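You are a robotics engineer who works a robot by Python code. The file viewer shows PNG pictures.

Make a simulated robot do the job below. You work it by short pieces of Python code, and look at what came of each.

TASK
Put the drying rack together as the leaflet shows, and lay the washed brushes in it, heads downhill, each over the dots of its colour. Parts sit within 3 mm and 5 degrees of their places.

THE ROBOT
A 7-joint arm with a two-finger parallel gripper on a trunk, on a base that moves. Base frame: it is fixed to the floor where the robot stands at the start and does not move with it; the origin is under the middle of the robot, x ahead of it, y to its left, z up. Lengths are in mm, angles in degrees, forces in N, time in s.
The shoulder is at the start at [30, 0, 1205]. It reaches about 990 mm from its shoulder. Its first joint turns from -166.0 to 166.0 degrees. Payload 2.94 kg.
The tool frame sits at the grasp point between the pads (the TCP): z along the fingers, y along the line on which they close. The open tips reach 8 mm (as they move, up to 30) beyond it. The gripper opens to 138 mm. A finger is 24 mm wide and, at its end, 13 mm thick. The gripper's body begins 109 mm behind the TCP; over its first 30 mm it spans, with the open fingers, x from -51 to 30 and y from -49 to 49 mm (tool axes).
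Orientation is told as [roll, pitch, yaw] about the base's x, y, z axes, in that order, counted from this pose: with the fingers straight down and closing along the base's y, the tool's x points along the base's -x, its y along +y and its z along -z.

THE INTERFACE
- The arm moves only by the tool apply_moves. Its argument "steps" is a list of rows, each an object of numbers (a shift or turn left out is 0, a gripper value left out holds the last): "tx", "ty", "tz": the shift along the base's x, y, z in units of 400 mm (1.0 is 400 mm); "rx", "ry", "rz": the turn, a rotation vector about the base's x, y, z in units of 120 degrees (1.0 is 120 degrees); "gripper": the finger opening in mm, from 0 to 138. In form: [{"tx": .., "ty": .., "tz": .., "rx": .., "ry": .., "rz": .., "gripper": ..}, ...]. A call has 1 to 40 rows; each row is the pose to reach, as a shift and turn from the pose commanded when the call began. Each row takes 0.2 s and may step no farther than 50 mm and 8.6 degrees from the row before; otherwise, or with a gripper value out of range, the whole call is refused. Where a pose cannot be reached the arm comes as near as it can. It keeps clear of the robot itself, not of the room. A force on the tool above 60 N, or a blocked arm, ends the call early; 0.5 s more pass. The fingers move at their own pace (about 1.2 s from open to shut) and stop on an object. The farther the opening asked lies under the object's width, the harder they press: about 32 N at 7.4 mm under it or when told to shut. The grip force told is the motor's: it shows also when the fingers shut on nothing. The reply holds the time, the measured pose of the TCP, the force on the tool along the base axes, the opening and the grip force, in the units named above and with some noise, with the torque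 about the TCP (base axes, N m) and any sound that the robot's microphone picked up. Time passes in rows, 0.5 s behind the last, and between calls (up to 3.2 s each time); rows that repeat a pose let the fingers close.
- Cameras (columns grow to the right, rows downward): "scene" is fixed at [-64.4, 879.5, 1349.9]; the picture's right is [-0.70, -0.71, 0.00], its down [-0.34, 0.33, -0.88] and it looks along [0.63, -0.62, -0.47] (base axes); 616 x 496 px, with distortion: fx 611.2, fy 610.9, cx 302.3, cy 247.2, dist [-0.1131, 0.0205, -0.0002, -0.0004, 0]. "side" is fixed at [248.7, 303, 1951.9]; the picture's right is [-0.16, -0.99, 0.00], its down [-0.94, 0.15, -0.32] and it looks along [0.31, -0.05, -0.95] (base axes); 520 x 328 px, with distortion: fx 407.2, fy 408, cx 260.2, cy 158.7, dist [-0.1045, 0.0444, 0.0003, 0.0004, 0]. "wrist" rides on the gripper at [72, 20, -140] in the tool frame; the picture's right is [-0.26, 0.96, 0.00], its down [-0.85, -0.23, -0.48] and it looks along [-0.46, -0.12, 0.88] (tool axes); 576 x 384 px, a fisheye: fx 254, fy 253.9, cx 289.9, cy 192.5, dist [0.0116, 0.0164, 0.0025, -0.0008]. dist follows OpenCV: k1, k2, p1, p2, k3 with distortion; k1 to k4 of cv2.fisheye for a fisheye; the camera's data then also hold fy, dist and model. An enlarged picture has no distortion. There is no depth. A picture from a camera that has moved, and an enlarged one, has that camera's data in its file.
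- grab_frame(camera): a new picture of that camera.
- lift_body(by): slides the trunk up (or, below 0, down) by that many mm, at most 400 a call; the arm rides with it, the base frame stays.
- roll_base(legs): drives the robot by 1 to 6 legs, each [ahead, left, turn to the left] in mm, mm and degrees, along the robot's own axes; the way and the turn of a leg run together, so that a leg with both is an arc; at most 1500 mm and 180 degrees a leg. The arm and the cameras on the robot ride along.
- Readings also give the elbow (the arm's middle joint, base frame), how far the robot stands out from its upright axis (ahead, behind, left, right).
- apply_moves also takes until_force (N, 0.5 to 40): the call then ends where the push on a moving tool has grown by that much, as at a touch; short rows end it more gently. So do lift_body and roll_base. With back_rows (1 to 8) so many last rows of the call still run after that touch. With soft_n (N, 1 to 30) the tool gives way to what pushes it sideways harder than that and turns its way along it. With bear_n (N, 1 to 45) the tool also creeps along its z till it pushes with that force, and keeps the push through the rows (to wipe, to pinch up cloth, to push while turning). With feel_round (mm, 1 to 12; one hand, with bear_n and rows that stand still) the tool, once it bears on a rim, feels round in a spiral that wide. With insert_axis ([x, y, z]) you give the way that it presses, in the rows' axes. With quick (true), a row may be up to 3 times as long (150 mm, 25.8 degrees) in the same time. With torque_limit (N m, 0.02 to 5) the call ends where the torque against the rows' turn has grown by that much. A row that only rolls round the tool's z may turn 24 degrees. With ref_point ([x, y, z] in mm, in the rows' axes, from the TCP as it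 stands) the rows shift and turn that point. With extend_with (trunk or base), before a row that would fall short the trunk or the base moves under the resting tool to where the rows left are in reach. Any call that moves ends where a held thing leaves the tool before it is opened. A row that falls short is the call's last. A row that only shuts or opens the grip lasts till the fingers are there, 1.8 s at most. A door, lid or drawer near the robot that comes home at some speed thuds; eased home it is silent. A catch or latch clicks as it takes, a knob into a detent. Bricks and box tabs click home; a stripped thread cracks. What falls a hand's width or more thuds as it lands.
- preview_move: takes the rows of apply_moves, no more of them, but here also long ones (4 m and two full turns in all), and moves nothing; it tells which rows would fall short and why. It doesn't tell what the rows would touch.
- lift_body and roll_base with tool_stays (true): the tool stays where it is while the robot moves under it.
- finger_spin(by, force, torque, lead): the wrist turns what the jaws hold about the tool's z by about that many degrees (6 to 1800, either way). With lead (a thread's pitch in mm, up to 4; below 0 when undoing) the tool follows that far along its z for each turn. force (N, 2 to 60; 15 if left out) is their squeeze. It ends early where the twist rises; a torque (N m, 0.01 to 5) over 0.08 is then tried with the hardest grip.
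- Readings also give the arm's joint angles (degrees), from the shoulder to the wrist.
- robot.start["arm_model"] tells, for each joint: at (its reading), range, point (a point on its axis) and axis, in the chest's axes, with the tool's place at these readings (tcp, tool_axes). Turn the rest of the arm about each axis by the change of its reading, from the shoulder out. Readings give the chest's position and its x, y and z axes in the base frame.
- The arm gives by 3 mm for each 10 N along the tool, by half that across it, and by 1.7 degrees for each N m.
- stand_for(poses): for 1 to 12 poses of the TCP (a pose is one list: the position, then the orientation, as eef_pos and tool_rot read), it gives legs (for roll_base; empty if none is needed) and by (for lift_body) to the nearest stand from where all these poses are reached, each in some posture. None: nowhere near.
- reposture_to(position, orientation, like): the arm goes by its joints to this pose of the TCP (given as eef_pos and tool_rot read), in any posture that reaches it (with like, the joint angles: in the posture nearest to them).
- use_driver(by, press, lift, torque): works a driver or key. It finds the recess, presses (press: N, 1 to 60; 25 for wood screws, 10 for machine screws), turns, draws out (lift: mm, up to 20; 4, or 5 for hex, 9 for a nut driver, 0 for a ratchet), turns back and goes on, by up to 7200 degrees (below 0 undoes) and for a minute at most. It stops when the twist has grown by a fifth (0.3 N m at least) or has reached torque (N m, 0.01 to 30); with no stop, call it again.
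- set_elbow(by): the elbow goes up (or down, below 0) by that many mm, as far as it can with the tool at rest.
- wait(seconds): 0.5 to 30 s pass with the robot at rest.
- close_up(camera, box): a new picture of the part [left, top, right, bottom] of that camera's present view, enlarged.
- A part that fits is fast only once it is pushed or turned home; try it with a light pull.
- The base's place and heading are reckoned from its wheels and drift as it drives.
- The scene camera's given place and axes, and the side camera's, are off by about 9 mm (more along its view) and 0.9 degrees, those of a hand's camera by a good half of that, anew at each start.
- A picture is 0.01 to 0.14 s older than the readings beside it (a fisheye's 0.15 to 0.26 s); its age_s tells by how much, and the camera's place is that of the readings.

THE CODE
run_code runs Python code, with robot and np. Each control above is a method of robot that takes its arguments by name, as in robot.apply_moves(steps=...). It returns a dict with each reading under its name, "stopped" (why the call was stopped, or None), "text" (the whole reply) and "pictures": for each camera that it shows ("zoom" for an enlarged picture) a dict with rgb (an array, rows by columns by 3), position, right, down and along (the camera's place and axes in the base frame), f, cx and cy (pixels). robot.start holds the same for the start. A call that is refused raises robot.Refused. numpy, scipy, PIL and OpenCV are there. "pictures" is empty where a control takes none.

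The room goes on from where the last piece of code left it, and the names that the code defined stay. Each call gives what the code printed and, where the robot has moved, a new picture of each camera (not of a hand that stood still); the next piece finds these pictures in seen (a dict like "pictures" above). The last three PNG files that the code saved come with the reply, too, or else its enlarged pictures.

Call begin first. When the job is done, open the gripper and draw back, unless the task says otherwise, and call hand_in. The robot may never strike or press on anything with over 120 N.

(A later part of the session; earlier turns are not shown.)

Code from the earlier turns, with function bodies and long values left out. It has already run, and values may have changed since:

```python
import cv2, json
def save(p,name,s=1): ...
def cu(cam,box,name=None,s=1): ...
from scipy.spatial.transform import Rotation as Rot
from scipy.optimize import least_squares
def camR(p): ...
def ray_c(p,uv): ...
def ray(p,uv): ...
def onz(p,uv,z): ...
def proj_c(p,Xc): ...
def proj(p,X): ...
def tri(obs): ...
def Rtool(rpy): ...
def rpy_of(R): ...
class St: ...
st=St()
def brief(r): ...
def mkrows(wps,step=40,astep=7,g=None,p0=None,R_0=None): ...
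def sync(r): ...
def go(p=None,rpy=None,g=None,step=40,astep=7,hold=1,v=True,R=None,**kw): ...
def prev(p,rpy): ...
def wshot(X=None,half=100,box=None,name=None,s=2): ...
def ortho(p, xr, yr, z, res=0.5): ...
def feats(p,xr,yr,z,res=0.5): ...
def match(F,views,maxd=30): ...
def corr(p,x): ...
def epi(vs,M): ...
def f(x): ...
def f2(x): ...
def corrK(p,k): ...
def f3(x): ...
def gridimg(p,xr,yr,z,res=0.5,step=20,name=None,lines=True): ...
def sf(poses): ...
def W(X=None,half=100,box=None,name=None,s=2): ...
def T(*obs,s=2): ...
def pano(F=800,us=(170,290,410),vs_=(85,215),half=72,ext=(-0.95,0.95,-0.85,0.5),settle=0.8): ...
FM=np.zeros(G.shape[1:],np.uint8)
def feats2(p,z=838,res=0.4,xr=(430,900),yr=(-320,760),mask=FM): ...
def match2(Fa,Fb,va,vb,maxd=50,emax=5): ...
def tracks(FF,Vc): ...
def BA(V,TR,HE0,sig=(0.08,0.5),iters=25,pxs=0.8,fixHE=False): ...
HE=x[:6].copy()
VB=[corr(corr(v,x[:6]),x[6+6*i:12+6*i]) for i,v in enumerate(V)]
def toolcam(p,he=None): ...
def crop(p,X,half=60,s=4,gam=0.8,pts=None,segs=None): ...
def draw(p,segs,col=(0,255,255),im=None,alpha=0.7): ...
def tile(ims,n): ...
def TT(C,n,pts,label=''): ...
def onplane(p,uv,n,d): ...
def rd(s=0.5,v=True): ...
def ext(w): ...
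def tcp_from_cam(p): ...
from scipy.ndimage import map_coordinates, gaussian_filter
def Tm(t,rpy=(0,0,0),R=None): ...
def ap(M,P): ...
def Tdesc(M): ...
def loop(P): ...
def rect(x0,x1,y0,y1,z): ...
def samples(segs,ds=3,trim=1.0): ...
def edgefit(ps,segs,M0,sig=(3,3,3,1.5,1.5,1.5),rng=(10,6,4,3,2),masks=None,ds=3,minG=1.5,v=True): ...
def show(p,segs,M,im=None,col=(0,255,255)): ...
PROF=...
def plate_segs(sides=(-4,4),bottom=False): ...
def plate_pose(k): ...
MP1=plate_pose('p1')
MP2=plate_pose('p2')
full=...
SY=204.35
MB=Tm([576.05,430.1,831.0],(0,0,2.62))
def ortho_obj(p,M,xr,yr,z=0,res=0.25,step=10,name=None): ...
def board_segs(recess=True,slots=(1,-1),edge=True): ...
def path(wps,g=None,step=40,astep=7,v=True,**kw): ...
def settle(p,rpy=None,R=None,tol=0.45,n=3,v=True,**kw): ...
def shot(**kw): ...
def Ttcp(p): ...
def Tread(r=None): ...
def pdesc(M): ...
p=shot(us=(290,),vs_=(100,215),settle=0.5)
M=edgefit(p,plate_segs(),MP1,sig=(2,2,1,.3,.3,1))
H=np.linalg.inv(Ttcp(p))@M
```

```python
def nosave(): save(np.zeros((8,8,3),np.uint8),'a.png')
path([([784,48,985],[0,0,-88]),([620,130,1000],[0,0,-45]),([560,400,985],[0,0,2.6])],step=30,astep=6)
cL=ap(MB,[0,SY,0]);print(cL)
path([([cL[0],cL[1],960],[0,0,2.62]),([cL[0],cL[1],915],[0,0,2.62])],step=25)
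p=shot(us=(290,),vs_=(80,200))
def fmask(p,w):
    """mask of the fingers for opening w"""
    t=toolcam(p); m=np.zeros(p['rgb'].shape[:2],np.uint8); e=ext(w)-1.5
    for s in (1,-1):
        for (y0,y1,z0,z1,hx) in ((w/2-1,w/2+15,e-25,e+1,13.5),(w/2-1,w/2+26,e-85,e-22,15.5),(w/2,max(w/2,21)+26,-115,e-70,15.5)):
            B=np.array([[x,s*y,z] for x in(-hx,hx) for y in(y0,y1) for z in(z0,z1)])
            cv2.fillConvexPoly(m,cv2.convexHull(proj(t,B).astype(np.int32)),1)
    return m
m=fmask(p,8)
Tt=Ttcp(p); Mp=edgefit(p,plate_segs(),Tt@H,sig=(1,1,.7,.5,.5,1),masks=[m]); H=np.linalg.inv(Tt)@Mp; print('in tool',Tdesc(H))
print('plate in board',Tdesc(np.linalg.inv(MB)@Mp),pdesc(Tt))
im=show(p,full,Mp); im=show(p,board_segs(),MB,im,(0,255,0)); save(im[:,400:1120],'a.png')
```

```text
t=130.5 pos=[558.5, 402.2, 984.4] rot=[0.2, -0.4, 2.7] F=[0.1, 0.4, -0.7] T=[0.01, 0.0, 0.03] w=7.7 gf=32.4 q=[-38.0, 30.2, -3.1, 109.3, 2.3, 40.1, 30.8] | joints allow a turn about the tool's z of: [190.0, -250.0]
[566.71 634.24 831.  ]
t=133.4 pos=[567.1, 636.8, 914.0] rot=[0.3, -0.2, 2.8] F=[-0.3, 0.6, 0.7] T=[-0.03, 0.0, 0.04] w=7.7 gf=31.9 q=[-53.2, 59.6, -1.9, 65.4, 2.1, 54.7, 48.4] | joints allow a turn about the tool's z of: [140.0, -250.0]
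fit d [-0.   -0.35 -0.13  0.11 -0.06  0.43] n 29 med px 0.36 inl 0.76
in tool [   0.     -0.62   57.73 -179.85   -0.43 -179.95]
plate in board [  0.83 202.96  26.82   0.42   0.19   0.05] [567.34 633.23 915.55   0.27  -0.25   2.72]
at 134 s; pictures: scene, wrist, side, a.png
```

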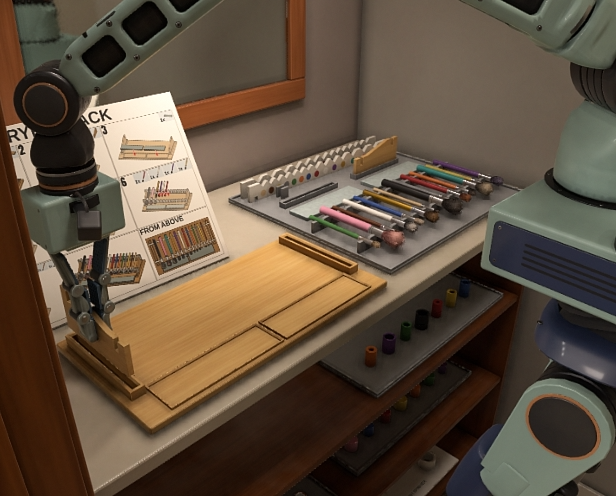

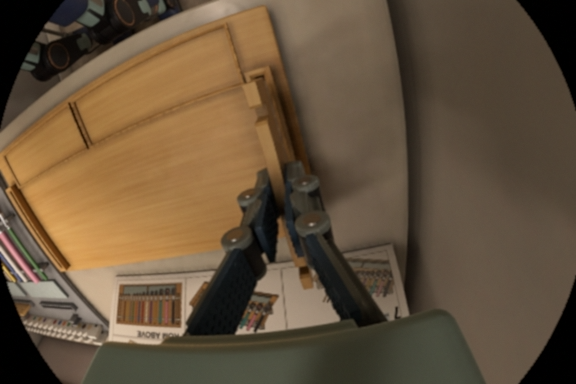

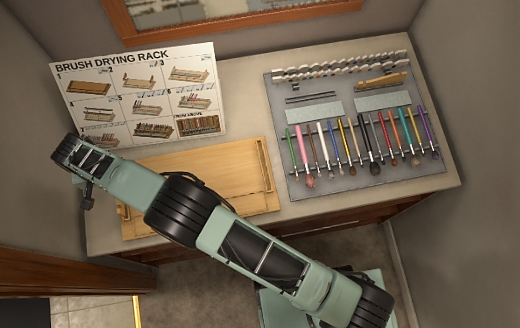

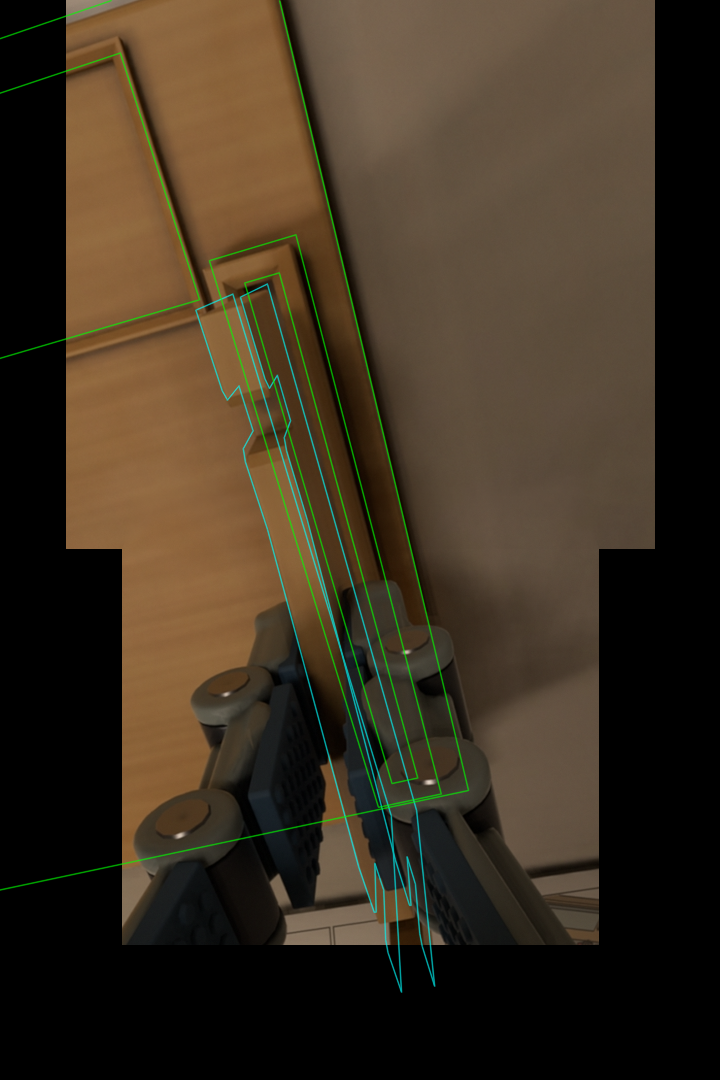

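```python
def plate_segs(sides=(-4,4)):
    S_=[]
    for y in sides:
        for i in (1,7,8,9,15): S_.append(np.array([(PROF[i][0],y,PROF[i][1]),(PROF[i+1][0],y,PROF[i+1][1])],float))
    for i in (1,2,6,7,10,14,16): S_.append(np.array([(PROF[i][0],-4,PROF[i][1]),(PROF[i][0],4,PROF[i][1])],float))
    return S_
def boxmask(p,M,xr,yr,zr,m=None,dil=4):
    m=np.zeros(p['rgb'].shape[:2],np.uint8) if m is None else m.copy()
    n=max(1,int(max(xr[1]-xr[0],yr[1]-yr[0])/20)); k=np.zeros_like(m)
    for i in range(n):
        if xr[1]-xr[0]>yr[1]-yr[0]: xs=np.linspace(*xr,n+1)[i:i+2]; ys=yr
        else: ys=np.linspace(*yr,n+1)[i:i+2]; xs=xr
        B=ap(M,[[x,y,z] for x in xs for y in ys for z in zr])
        if ((B-p['position'])@camR(p)[2]).min()<10: continue
        cv2.fillConvexPoly(k,cv2.convexHull(proj(p,B).astype(np.int32)),1)
    return m|cv2.dilate(k,np.ones((2*dil+1,)*2,np.uint8))
def wide(settle=0.6): return shot(F=700,us=(80,185,290,395,500),vs_=(70,200),half=70,ext=(-1.5,1.5,-0.95,0.5),settle=settle)
p=wide(); m=fmask(p,8); Tt=Ttcp(p)
Mp=edgefit(p,plate_segs(),Tt@H,sig=(1,.5,.7,.5,.5,1),masks=[m],ds=1.5,rng=(6,4,3,2)); H=np.linalg.inv(Tt)@Mp; print('in tool',Tdesc(H))
m2=boxmask(p,Mp,(-75,75),(-4,4),(0,60),m)
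Mb=edgefit(p,board_segs(),MB,sig=(3,3,2,.2,.2,.5),masks=[m2],rng=(12,8,5,3,2))
print('plate in board',Tdesc(np.linalg.inv(Mb)@Mp),pdesc(Tt),st.last['eef_pos'])
im=show(p,full,Mp); im=show(p,board_segs(),Mb,im,(0,255,0)); save(im[:,:1400],'a.png')
```

```text
fit d [-0.51  0.07 -0.56  0.06 -0.33  0.11] n 67 med px 0.49 inl 0.88
in tool [   0.52   -0.55   58.28 -179.79   -0.1   179.95]
fit d [ 0.11  0.14  2.23 -0.2  -0.06 -0.11] n 576 med px 0.4 inl 0.77
plate in board [ -0.15 202.91  24.86   0.68  -0.09   0.27] [567.34 633.33 915.65   0.27  -0.25   2.72] [567.0, 636.7, 913.9]
at 135 s; pictures: scene, wrist, side, a.png
```

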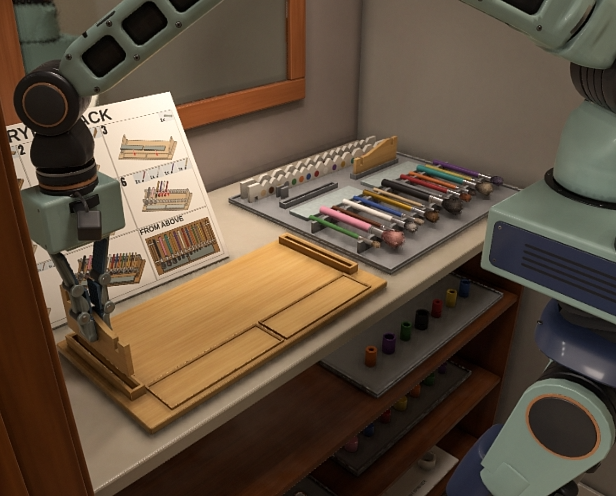

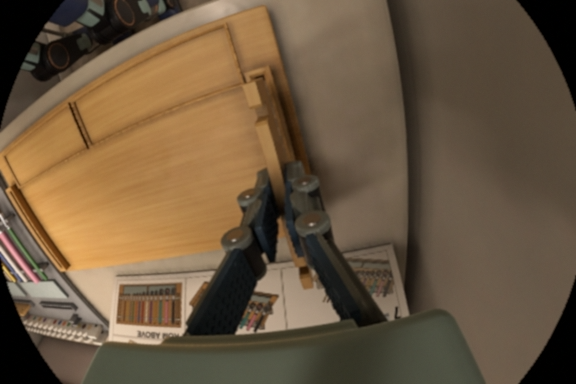

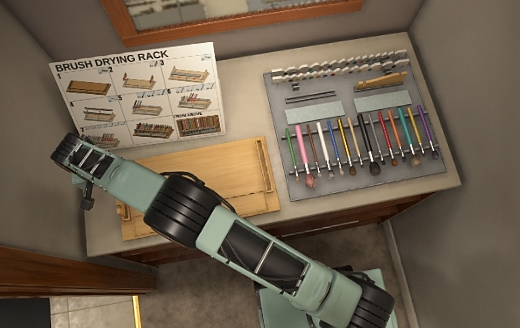

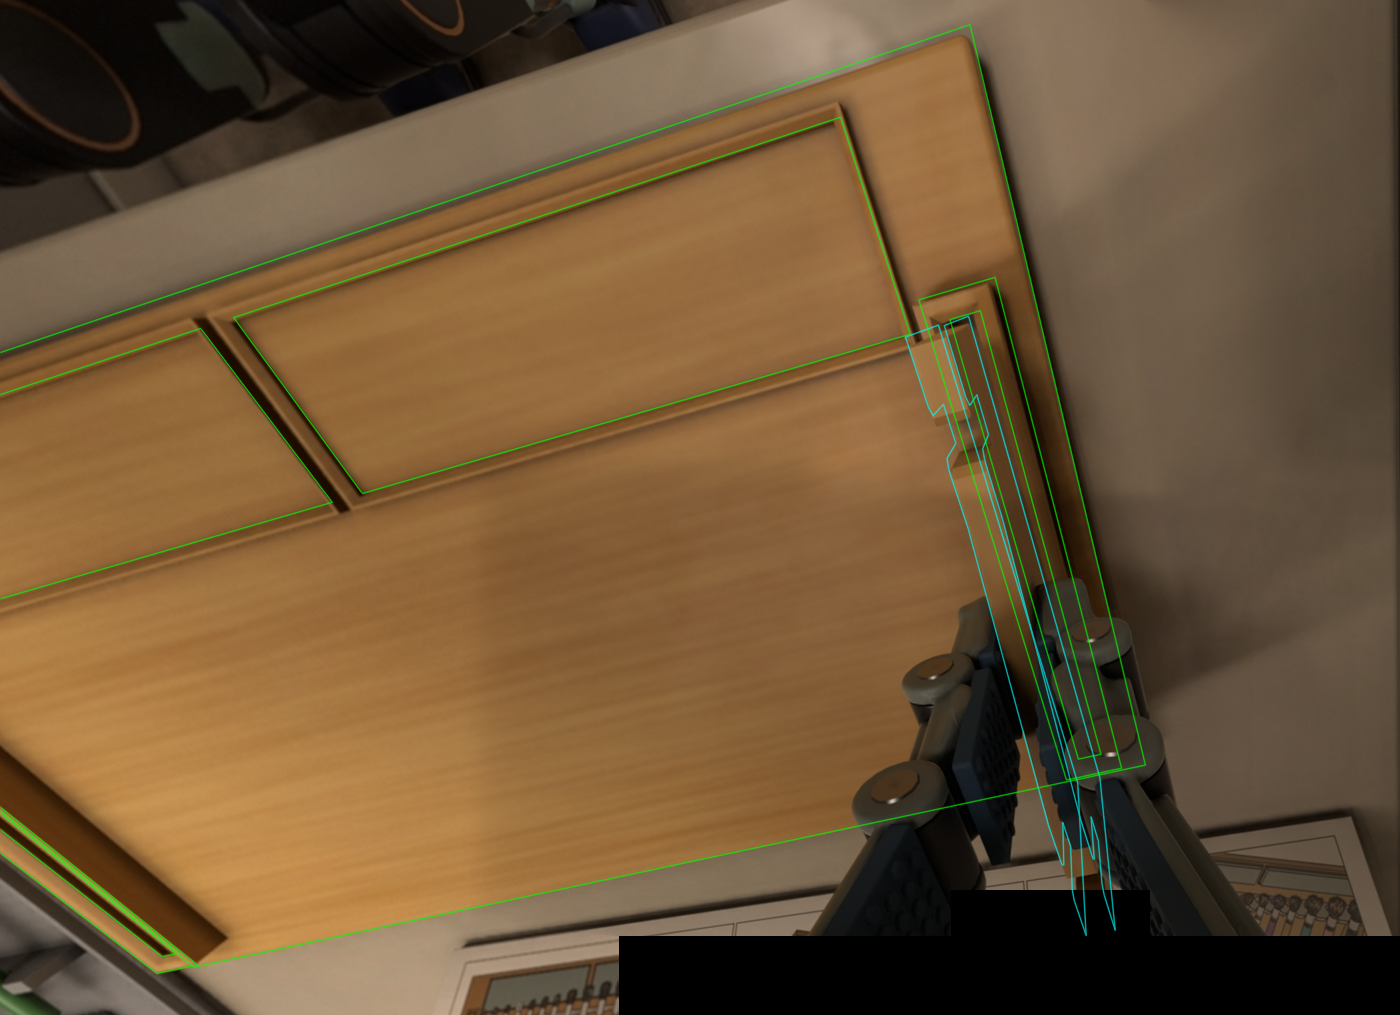

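```python
def chroma(p):
    im=gaussian_filter(p['rgb'].astype(np.float32),(0.6,0.6,0)); c=(im[...,0]-im[...,2])/(im[...,0]+im[...,2]+10)*250
    q=dict(p); q['rgb']=np.dstack([c,c*0,c*0]); return q
# measure the outline in the survey views (offset of each side)
sides={'front':((-135,-215),(-135,215)),'back':((93,-180),(93,180)),'left':((-130,223.5),(-95,223.5)),'right':((-130,-223.5),(-95,-223.5))}
for k,(a,b) in sides.items():
    sg=[np.array([[*a,-0.7],[*b,-0.7]],float)]; out=[]
    for i in (0,10,11,12,13,14,15):
        try:
            M=edgefit(chroma(VB[i]),sg,MB,sig=(5,1e-3,1e-3,1e-3,1e-3,1e-3) if k in('front','back') else (1e-3,5,1e-3,1e-3,1e-3,1e-3),masks=[FM],minG=8,v=False,rng=(8,4))
            out.append((i,Tdesc(np.linalg.inv(MB)@M)[0 if k in('front','back') else 1].round(2)))
        except Exception as e: pass
    print(k,[(i,float(x)) for i,x in out])
```

```text
front [(10, 0.35), (11, 0.0), (12, -0.1), (13, -0.45), (14, -0.52), (15, 0.2)]
back [(0, 0.89), (10, 0.84), (11, 0.45), (12, 0.43), (13, 0.25), (14, 0.3), (15, 0.69)]
left [(12, -0.26), (13, 0.81)]
right [(10, -2.75), (11, -1.13), (12, -0.24), (14, -0.77), (15, -0.83)]
at 135 s; pictures: none, as the robot has not moved
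```

```python
OUT=rect(-134.9,93.5,-224,224,-0.7)
def board_segs(recess=True,slots=(1,-1),edge=True):
    S_=[]
    for s in slots:
        S_+=rect(-75.5,75.5,s*SY-4.3,s*SY+4.3,10.5)+rect(-82,82,s*SY-10.5,s*SY+10.5,12.8)
    if recess:
        for s in (1,-1): S_+=rect(-125.7,-74.7,s*5.5,s*186.7,1)
    if edge: S_+=OUT
    return S_
def sockmask(p,M,m):
    for s in (1,-1): m=boxmask(p,M,(-82,82),(s*SY-10.5,s*SY+10.5),(0,13),m,2)
    return m
def fit_board(p,m,M0=None,v=True,rng=(16,10,5,3),sig=(4,4,2,.15,.15,.5)):
    M0=MB if M0 is None else M0
    M1=edgefit(chroma(p),OUT,M0,sig=sig,masks=[sockmask(p,M0,m)],rng=rng,minG=6,v=v)
    return M1
Mb=fit_board(p,m2)
print('plate in board',Tdesc(np.linalg.inv(Mb)@Mp))
def both(c,Mp,Mb,segs): return show(c,board_segs(),Mb,show(c,segs,Mp),(0,255,0))
cs=[crop(p,ap(Mb,X),70,4.5) for X in ([-70,SY,10],[-120,200,0],[-75,0,0],[85,-SY,10])]
save(tile([both(c,Mp,Mb,full) for c in cs],2),'a.png')
```

```text
fit d [ 0.91  0.4   1.25 -0.15  0.01 -0.15] n 229 med px 0.2 inl 0.98
plate in board [ -1.13 202.67  25.64   0.63  -0.16   0.31]
at 135 s; pictures: a.png
```

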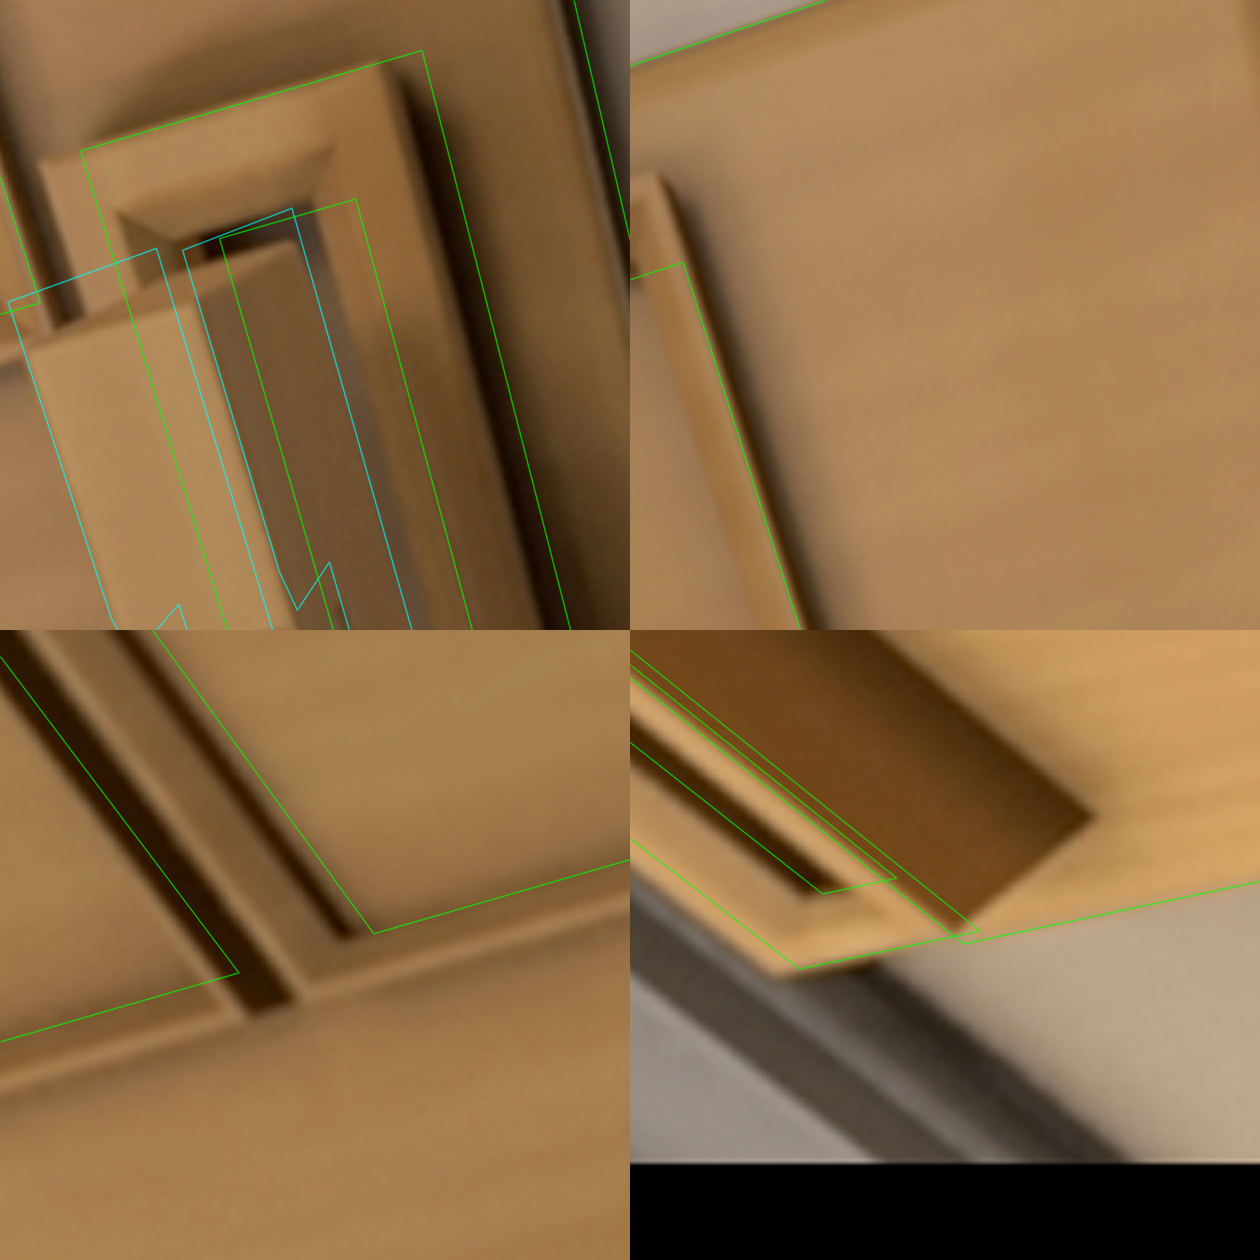

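```python
def pnp(C,n,obs,M0,sig,label='',px=None):
    h,w=C[0]['rgb'].shape[:2]; O=[(C[int(y//h)*n+int(x//w)],np.array(X,float),np.array([x%w,y%h])) for X,(x,y) in obs]
    def Mx(x): return M0@Tm(x[:3],R=Rot.from_rotvec(np.radians(x[3:])).as_matrix())
    def f(x):
        M=Mx(x); return np.r_[np.concatenate([(proj(c,ap(M,X))[0]-u)/(px or c['f']/800) for c,X,u in O]),x/np.array(sig)]
    s=least_squares(f,np.zeros(6)); print(label,'d',s.x,'res',np.linalg.norm(s.fun[:-6].reshape(-1,2),axis=1)); return Mx(s.x)
Mb=pnp(cs,2,[((-82,SY-10.5,12.8),(40,161)),((-82,SY+10.5,12.8),(381,65)),((-75.5,SY+4.3,10.5),(314,201)),((-128.8,189.7,2.8),(659,172)),((-71.5,2.5,2.8),(296,1000)),((-71.5,-2.5,2.8),(248,1017)),((82,-SY+10.5,12.8),(958,930)),((82,-SY+10.5,0),(1097,817))],MB,(4,4,2,.2,.2,.5),'board')
Hn=Tm([0,0,57],(180,0,180))
Mp=pnp(cs,2,[((-75,-4,46),(30,350)),((-75,4,46),(192,301)),((-75,4,0),(292,242))],Tt@Hn,(3,.4,.8,.4,.4,.5),'plate')
H=np.linalg.inv(Tt)@Mp; print('in tool',Tdesc(H)); print('plate in board',Tdesc(np.linalg.inv(Mb)@Mp))
cs2=[crop(p,X,70,4.5) for X in (ap(Mb,[-60,SY,20]),ap(Mp,[55,0,60]))]
save(tile([both(c,Mp,Mb,full) for c in cs2],2),'a.png')
```

```text
board d [ 0.51 -1.93  1.84  0.08  0.18 -0.21] res [0.64 1.6  1.8  0.47 2.28 1.16 0.67 0.98]
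plate d [ 1.27 -0.2  -0.33 -0.27  0.33  0.47] res [1.93 1.51 1.03]
in tool [ -1.27  -0.2   57.33 179.73  -0.33 179.54]
plate in board [  0.75 205.46  25.19  -0.08  -0.1    0.78]
at 135 s; pictures: a.png
```

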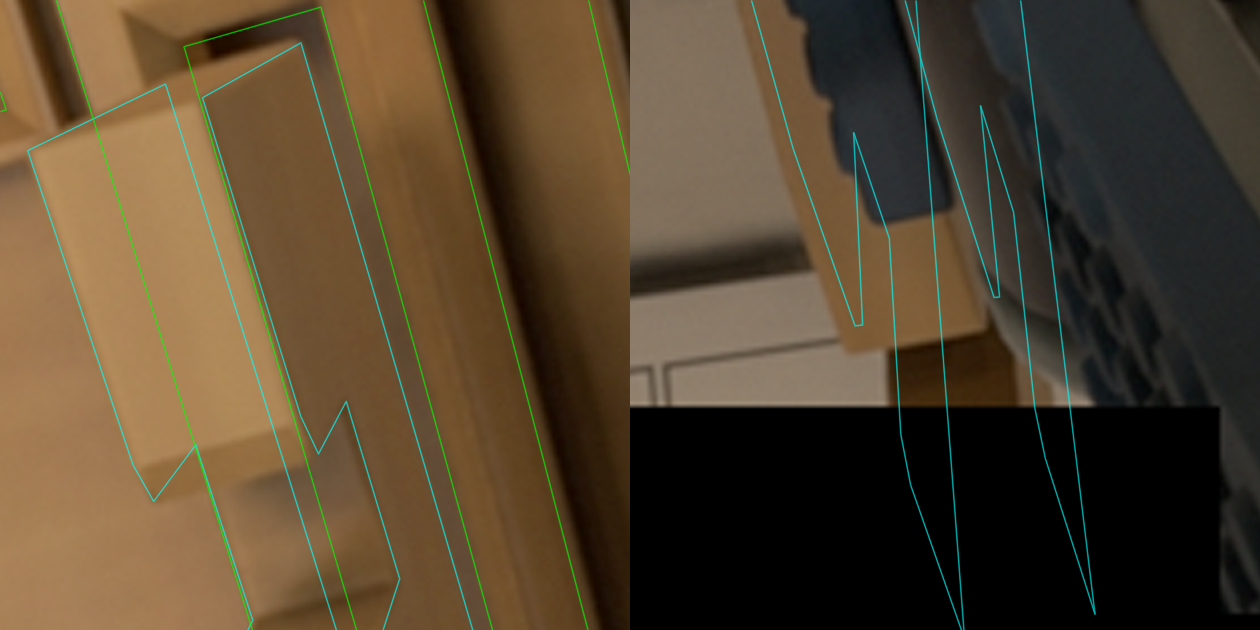

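```python
Mp=pnp(cs2,2,[((-75,-4,46),(35,153)),((-75,4,46),(198,102)),((-75,4,0),(297,42)),((-61.5,-4,46),(137,470)),((-61.5,4,46),(292,424)),((48.5,-4,66),(845,352)),((48.5,4,66),(985,329))],Tt@Hn,(3,.4,1.5,.4,.6,.5),'plate')
H=np.linalg.inv(Tt)@Mp; print('in tool',Tdesc(H)); E=np.linalg.inv(Mb)@Mp; print('plate in board',Tdesc(E))
nosave()
```

```text
plate d [ 1.33 -0.4   1.56 -0.21  0.33  0.08] res [2.45 1.24 1.57 1.79 2.09 0.27 0.95]
in tool [ -1.33  -0.4   55.44 179.79  -0.33 179.92]
plate in board [  0.8  205.26  27.08  -0.02  -0.1    0.4 ]
at 135 s; pictures: a.png
```

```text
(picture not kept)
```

```python
def rel(d=(0,0,0),dr=(0,0,0),**kw):
    return go(st.p+np.array(d,float),R=Rot.from_rotvec(np.radians(dr)).as_matrix()@st.R,**kw)
rel([-0.8,-0.9,-10],[0,0,-0.35],step=3,until_force=4); rd()
for i in range(6):
    r=rel([0,0,-3],step=1.5,until_force=5,v=False); 
    if r['stopped']: print(r['stopped'])
    r=rd()
    if r['mean force'][2]>3 : break
```

```text
t=135.9 pos=[563.4, 633.8, 904.7] rot=[0.3, -0.2, 2.8] F=[0.9, -0.2, -1.3] T=[-0.01, 0.04, -0.01] w=7.7 gf=31.8 q=[-53.3, 60.2, -1.9, 66.1, 2.1, 53.4, 48.5] | joints allow a turn about the tool's z of: [140.0, -250.0]
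136.4 [563.4, 633.8, 904.7] [0.3, -0.2, 2.8] F [-0.01, 0.19, 0.04] T [0.01, -0.01, -0.03] chest [147.9, 131.8, 1205.8] w 7.7
137.7 [565.9, 633.1, 902.6] [0.3, -0.2, 2.8] F [0.28, 0.07, -0.33] T [0.03, 0.05, -0.02] chest [147.9, 131.8, 1205.8] w 7.7
139.0 [564.0, 634.6, 899.1] [0.3, -0.2, 2.8] F [-0.04, 0.14, -0.94] T [0.01, 0.02, 0.0] chest [147.9, 131.8, 1205.8] w 7.7
140.7 [565.4, 634.6, 896.2] [0.1, -0.1, 2.5] F [-0.04, -0.55, -0.38] T [0.01, 0.0, -0.02] chest [147.9, 131.8, 1205.8] w 7.7
142.0 [564.7, 634.2, 894.6] [0.2, -0.1, 2.6] F [2.78, -0.18, 2.56] T [-0.02, 0.12, 0.03] chest [148.4, 131.7, 1205.5] w 7.7
143.3 [566.0, 634.7, 888.6] [0.2, -0.3, 2.6] F [3.02, -0.52, 2.9] T [0.01, -0.11, -0.02] chest [148.5, 132.2, 1205.4] w 7.7
144.6 [565.0, 635.1, 887.3] [0.2, -0.4, 2.6] F [2.6, -0.36, 0.87] T [-0.01, -0.07, 0.0] chest [148.5, 131.9, 1205.5] w 7.7
at 145 s; pictures: scene, wrist, side
```

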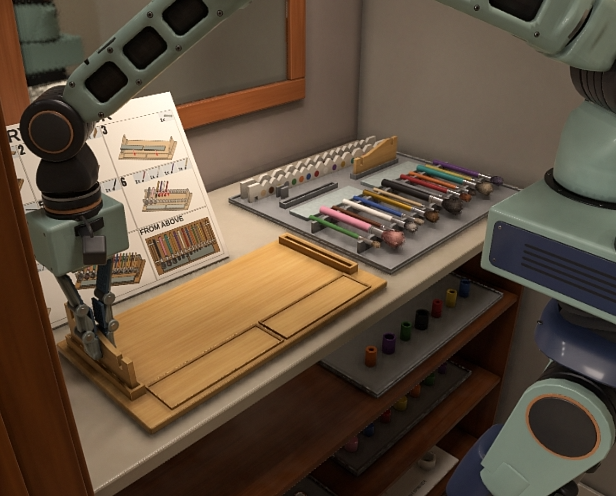

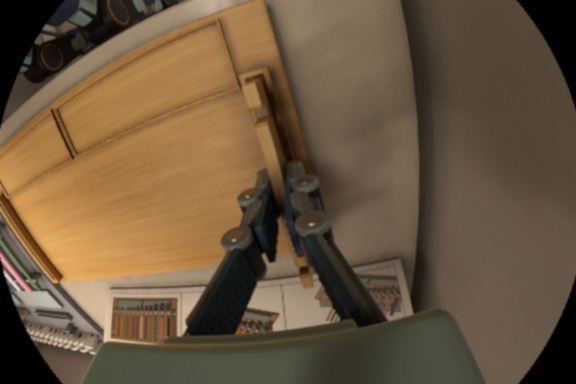

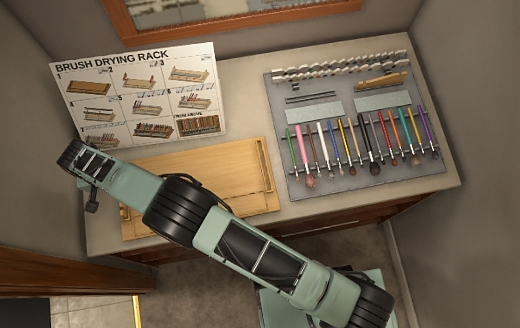

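```python
print(st.p)
rel([1,0,0],v=False); rd()
for i in range(6):
    r=rel([0,0,-1.2],step=1.2,until_force=8,v=False); 
    if r['stopped']: print(r['stopped'])
    r=rd()
    if r['mean force'][2]>8 : break
print(st.p)
cu('scene',[50,280,170,410],'a.png',1.5);
```

```text
[565.91 633.34 887.  ]
145.6 [565.0, 635.2, 887.2] [0.2, -0.4, 2.6] F [0.59, -0.18, 2.17] T [-0.01, -0.18, 0.0] chest [148.2, 131.8, 1205.5] w 7.7
146.7 [564.9, 635.2, 886.9] [0.3, -0.6, 2.5] F [-0.71, -0.34, 3.45] T [-0.03, -0.27, 0.0] chest [148.2, 131.5, 1205.3] w 7.7
147.8 [564.9, 634.0, 887.8] [0.3, -0.6, 2.5] F [-0.61, -0.47, 3.72] T [0.02, -0.26, 0.02] chest [148.2, 131.4, 1205.3] w 7.7
148.9 [565.0, 634.7, 885.6] [0.2, -0.5, 2.7] F [-1.71, 0.29, 3.93] T [0.04, -0.21, 0.02] chest [148.1, 131.5, 1205.3] w 7.7
150.1 [565.1, 634.7, 885.4] [0.3, -0.4, 2.7] F [-1.42, -0.11, 5.23] T [-0.02, -0.23, 0.03] chest [148.0, 131.4, 1205.3] w 7.7
151.1 [565.2, 634.8, 885.4] [0.1, -0.4, 2.6] F [-2.87, -1.38, 8.16] T [-0.06, -0.16, -0.02] chest [147.7, 131.1, 1205.3] w 7.7
[566.91 633.34 881.  ]
at 151 s; pictures: scene, wrist, side, a.png
```

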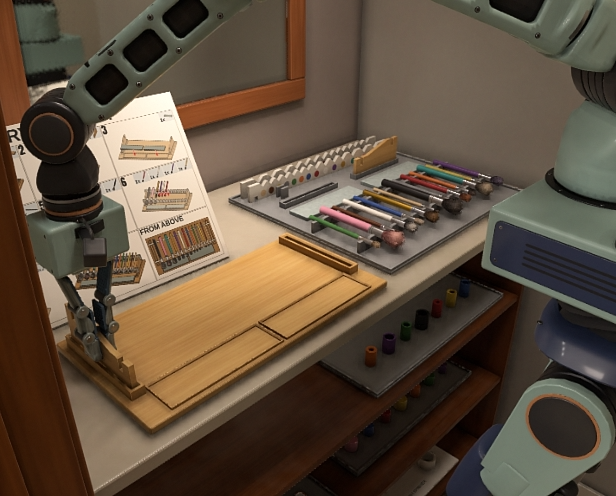

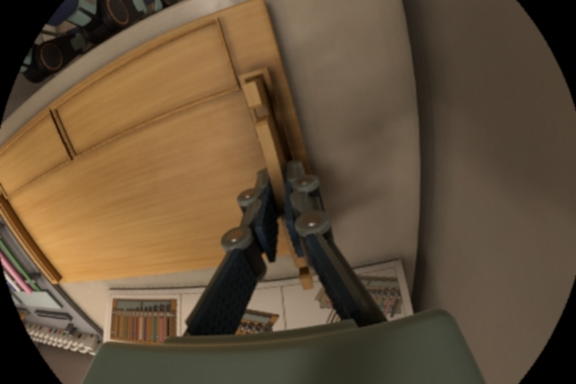

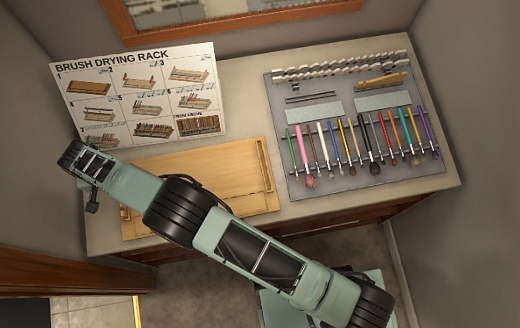

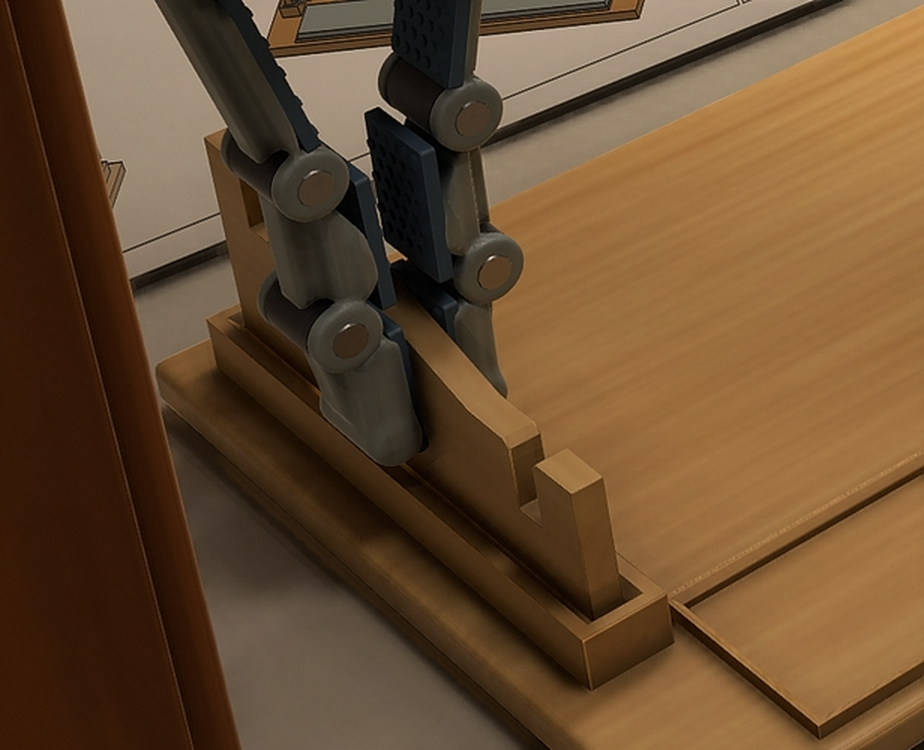

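```python
rel([-1,0,3],v=False); rd()
go(g=26,hold=2); 
rel([0,0,70],step=15)
go([540,560,990],[0,0,0],g=100,v=False); Q1=shot()
go([560,520,990],[0,0,50],v=False); Q2=shot()
MPL=MB@Tm([0,SY,0])
cs=[crop(q,ap(MPL,X),100,3) for X in ([-60,0,30],[60,0,45]) for q in (Q1,Q2)]
save(tile([both(c,MPL,MB,full) for c in cs],2),'a.png')
```

```text
152.1 [565.2, 635.0, 885.4] [0.0, -0.4, 2.6] F [0.92, -0.99, 2.05] T [-0.06, -0.19, 0.0] chest [148.5, 131.5, 1205.3] w 7.7
t=153.1 pos=[565.5, 635.9, 883.4] rot=[0.0, -0.4, 2.6] F=[-0.6, 0.1, -0.9] T=[-0.03, 0.03, 0.02] w=26.1 gf=0.1 q=[-53.6, 62.5, -2.1, 65.1, 2.0, 52.1, 48.9] | mean force: [0.82, -0.49, 0.64] | joints allow a turn about the tool's z of: [140.0, -250.0]
t=154.5 pos=[564.4, 636.4, 954.5] rot=[0.0, -0.4, 2.6] F=[-0.5, -0.5, -0.4] T=[0.03, 0.0, 0.03] w=26.1 gf=0.1 q=[-53.7, 55.8, -2.2, 65.8, 1.8, 58.1, 49.1] | joints allow a turn about the tool's z of: [140.0, -250.0]
at 159 s; pictures: scene, wrist, side, a.png
```

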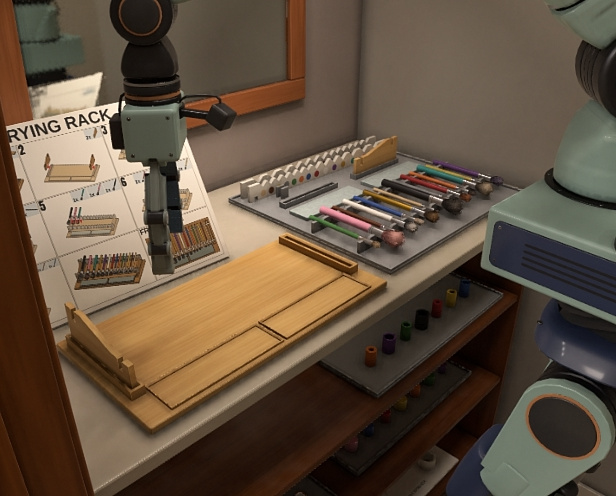

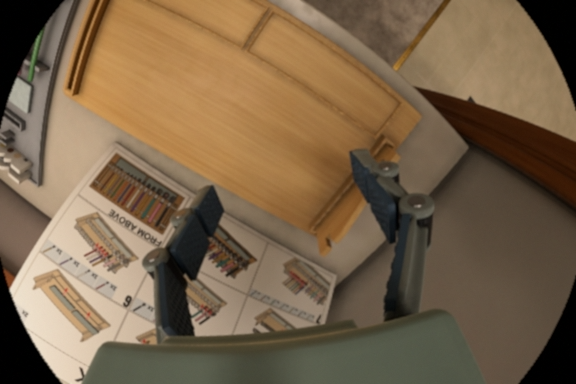

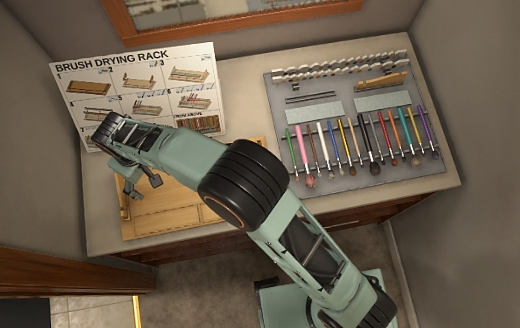

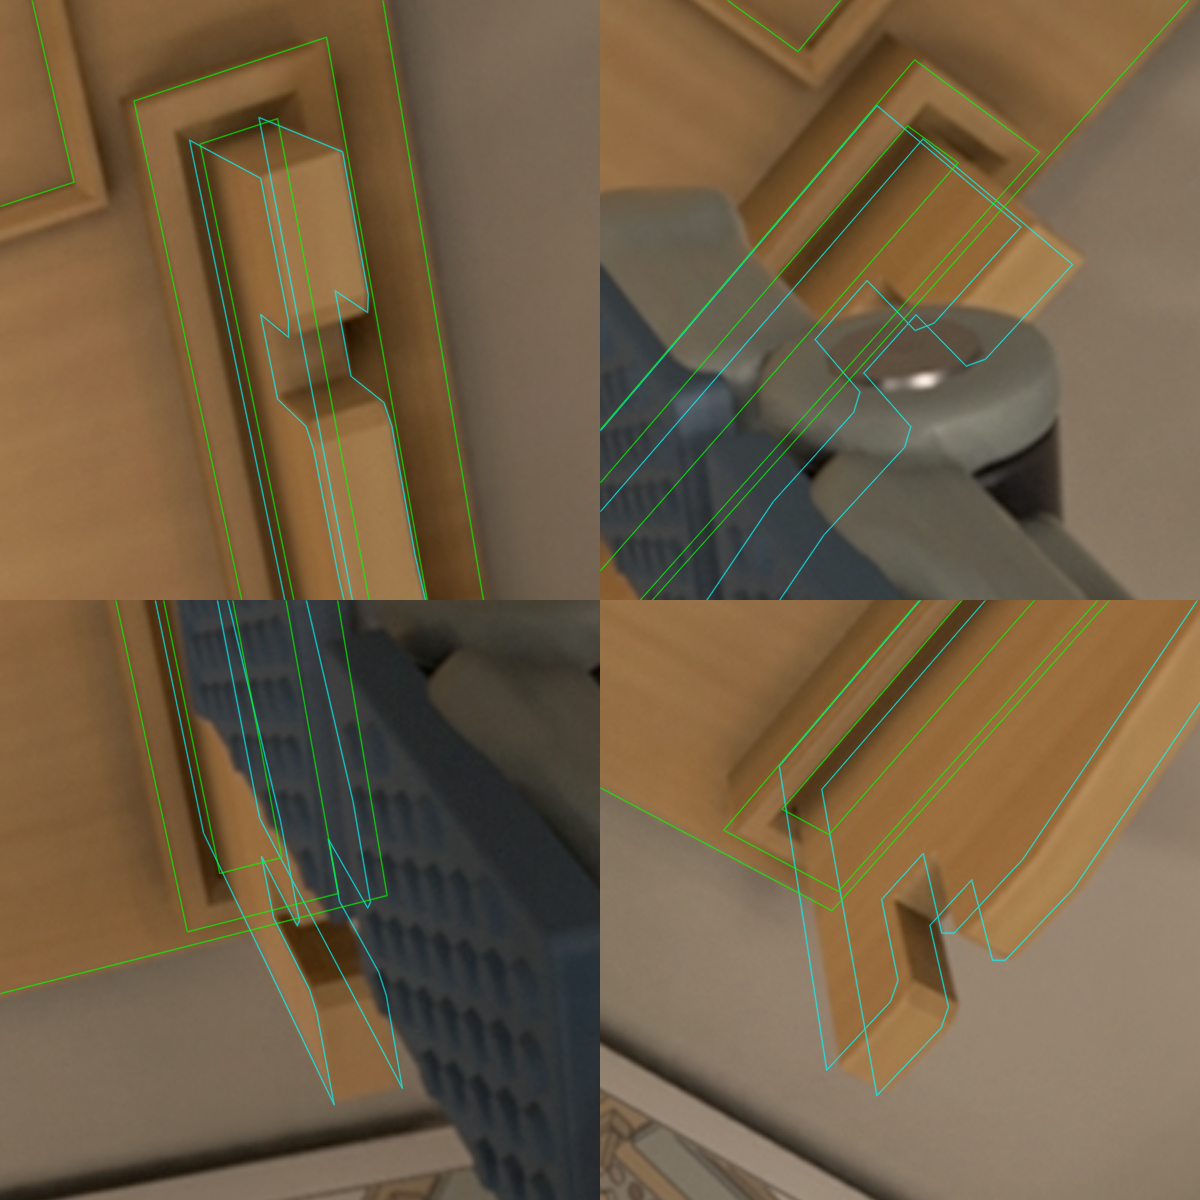

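```python
path([([560,350,1000],[0,0,0]),([640,50,1000],[0,0,-50]),([760,-150,980],[0,0,-88.3])],g=30)
prev([791.2,-172,880],[0,0,-88.3])
r=go([791.2,-172,935],[0,0,-88.35],step=20);
p=shot(us=(290,),vs_=(100,215))
M=edgefit(p,plate_segs(),MP2,sig=(2,2,1,.3,.3,1)); print(Tdesc(M),pdesc(Ttcp(p)))
save(show(p,full,M)[200:900,400:1120],'a.png')
```

```text
t=164.2 pos=[758.1, -147.5, 979.8] rot=[-0.1, 0.0, -88.1] F=[0.3, -0.3, -0.4] T=[-0.03, -0.03, 0.01] w=29.7 gf=0.0 q=[13.7, 58.0, -24.8, 60.9, 23.0, 65.5, 50.7] | joints allow a turn about the tool's z of: [130.0, -250.0]
every row is in reach
t=165.4 pos=[790.4, -170.1, 935.5] rot=[0.1, 0.0, -88.1] F=[-0.4, 0.1, 0.1] T=[-0.02, 0.01, 0.01] w=29.7 gf=0.0 q=[17.4, 68.9, -23.7, 46.0, 23.7, 68.4, 52.6] | joints allow a turn about the tool's z of: [130.0, -240.0]
fit d [ 1.24 -0.12  0.15  0.04 -0.05  0.05] n 94 med px 0.52 inl 0.97
[ 791.14 -173.27  824.15    0.04   -0.05  -88.3 ] [ 790.   -170.47  935.45    0.16   -0.22  -88.02]
at 166 s; pictures: scene, wrist, side, a.png
```

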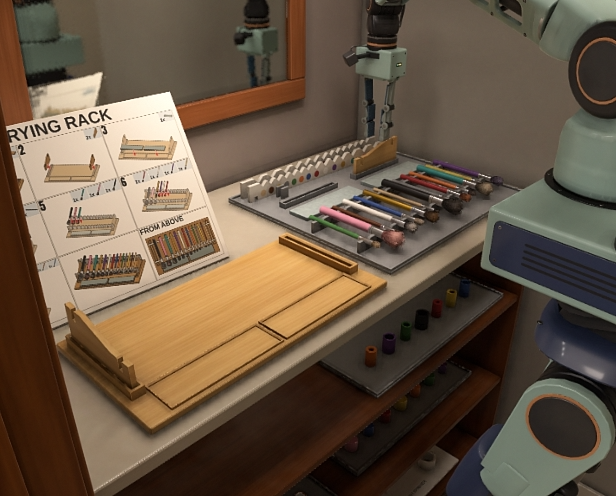

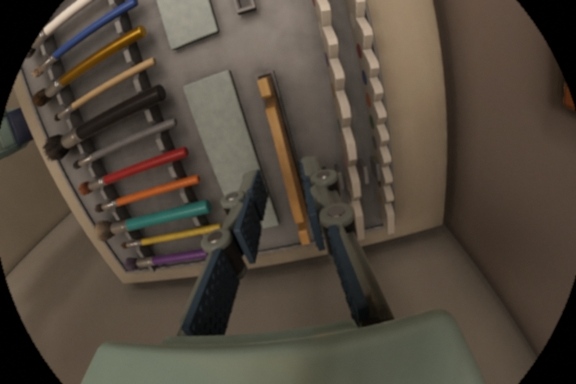

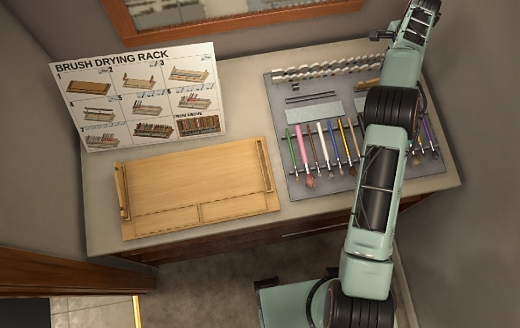

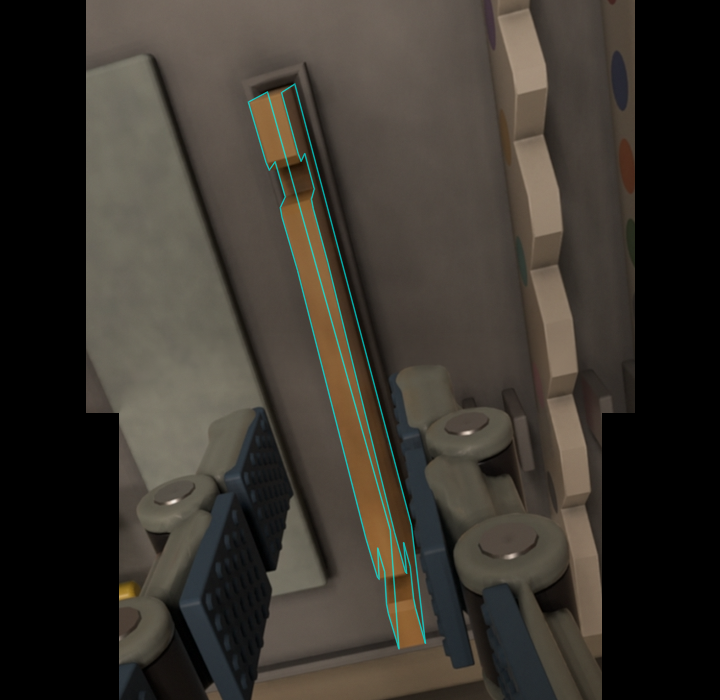

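```python
r=go([792,-174,881],[0,0,-88.6],step=10,until_force=4)
p=shot(us=(290,),vs_=(100,215),settle=0.6)
M=edgefit(p,plate_segs(),M,sig=(2,2,1,.3,.3,1),masks=[fmask(p,30)],ds=1.5); H=np.linalg.inv(Ttcp(p))@M; print(Tdesc(M),pdesc(Ttcp(p)),'in tool',Tdesc(H))
save(show(p,full,M)[200:1000,400:1120],'b.png')
assert abs(H[1,3])<2.5 and not r['stopped']
r=go(g=14,hold=1,v=False); r=go(g=0,hold=3); rd()
r=rel([0,0,20],step=3,until_force=8); rd()
assert not r['stopped'] and r['grip_width']>6
cR=ap(MB,[0,-SY,0])
path([([785,-170,985],[0,0,-88]),([620,50,990],[0,0,-30]),([cR[0],cR[1],965],[0,0,2.6]),([cR[0],cR[1],913],[0,0,2.6])],step=30,astep=6)
p=wide(); Tt=Ttcp(p); Mp=Tt@H
cs=[crop(p,X,70,3.5) for X in (ap(MB,[-65,-SY,20]),ap(Mp,[55,0,60]),ap(MB,[-128,-190,0]),ap(MB,[-72,0,0]),ap(MB,[-128,0,0]),ap(MB,[82,SY-10,10]))]
save(tile([both(c,Mp,MB,full) for c in cs],3),'a.png')
```

```text
t=168.9 pos=[791.5, -172.5, 879.7] rot=[0.1, -0.1, -88.1] F=[-0.6, -1.0, 0.1] T=[0.01, 0.01, -0.01] w=29.7 gf=0.1 q=[18.3, 74.6, -22.7, 43.5, 24.2, 64.9, 52.7] | joints allow a turn about the tool's z of: [130.0, -240.0]
fit d [-0.44  0.03 -0.25  0.14 -0.28  0.2 ] n 184 med px 0.66 inl 0.8
[ 791.16 -172.83  823.9     0.18   -0.33  -88.1 ] [ 791.   -172.97  879.47    0.24   -0.25  -87.94] in tool [   0.38   -0.06   55.57  179.94    0.08 -179.83]
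t=171.7 pos=[791.4, -172.6, 879.7] rot=[0.2, -0.3, -88.3] F=[0.2, -1.3, -0.4] T=[0.04, -0.01, 0.02] w=7.8 gf=31.5 q=[18.3, 74.6, -22.8, 43.6, 24.3, 64.9, 53.0] | mean force: [-0.13, -0.18, 0.0] | joints allow a turn about the tool's z of: [130.0, -240.0]
172.2 [791.4, -172.6, 879.7] [0.2, -0.3, -88.3] F [0.4, -0.12, -0.11] T [0.02, 0.05, 0.03] chest [148.1, 130.1, 1205.6] w 7.8
t=174.0 pos=[790.6, -170.8, 899.9] rot=[0.2, -0.3, -88.3] F=[-0.4, -0.1, -0.4] T=[0.01, 0.01, 0.04] w=7.8 gf=31.7 q=[18.0, 72.4, -23.0, 44.8, 23.9, 65.9, 53.0] | joints allow a turn about the tool's z of: [130.0, -240.0]
174.5 [790.5, -171.1, 899.8] [0.2, -0.3, -88.3] F [-0.06, 0.03, -0.4] T [0.0, -0.02, 0.02] chest [148.2, 130.1, 1205.6] w 7.8
t=179.4 pos=[584.4, 226.5, 912.0] rot=[0.3, -0.3, 2.9] F=[-0.6, 0.4, -0.4] T=[0.0, 0.01, 0.01] w=7.8 gf=31.4 q=[-15.8, 34.6, -3.4, 119.7, 5.0, 25.5, 5.7] | joints allow a turn about the tool's z of: [220.0, -240.0]
at 180 s; pictures: scene, wrist, side, b.png, a.png
```

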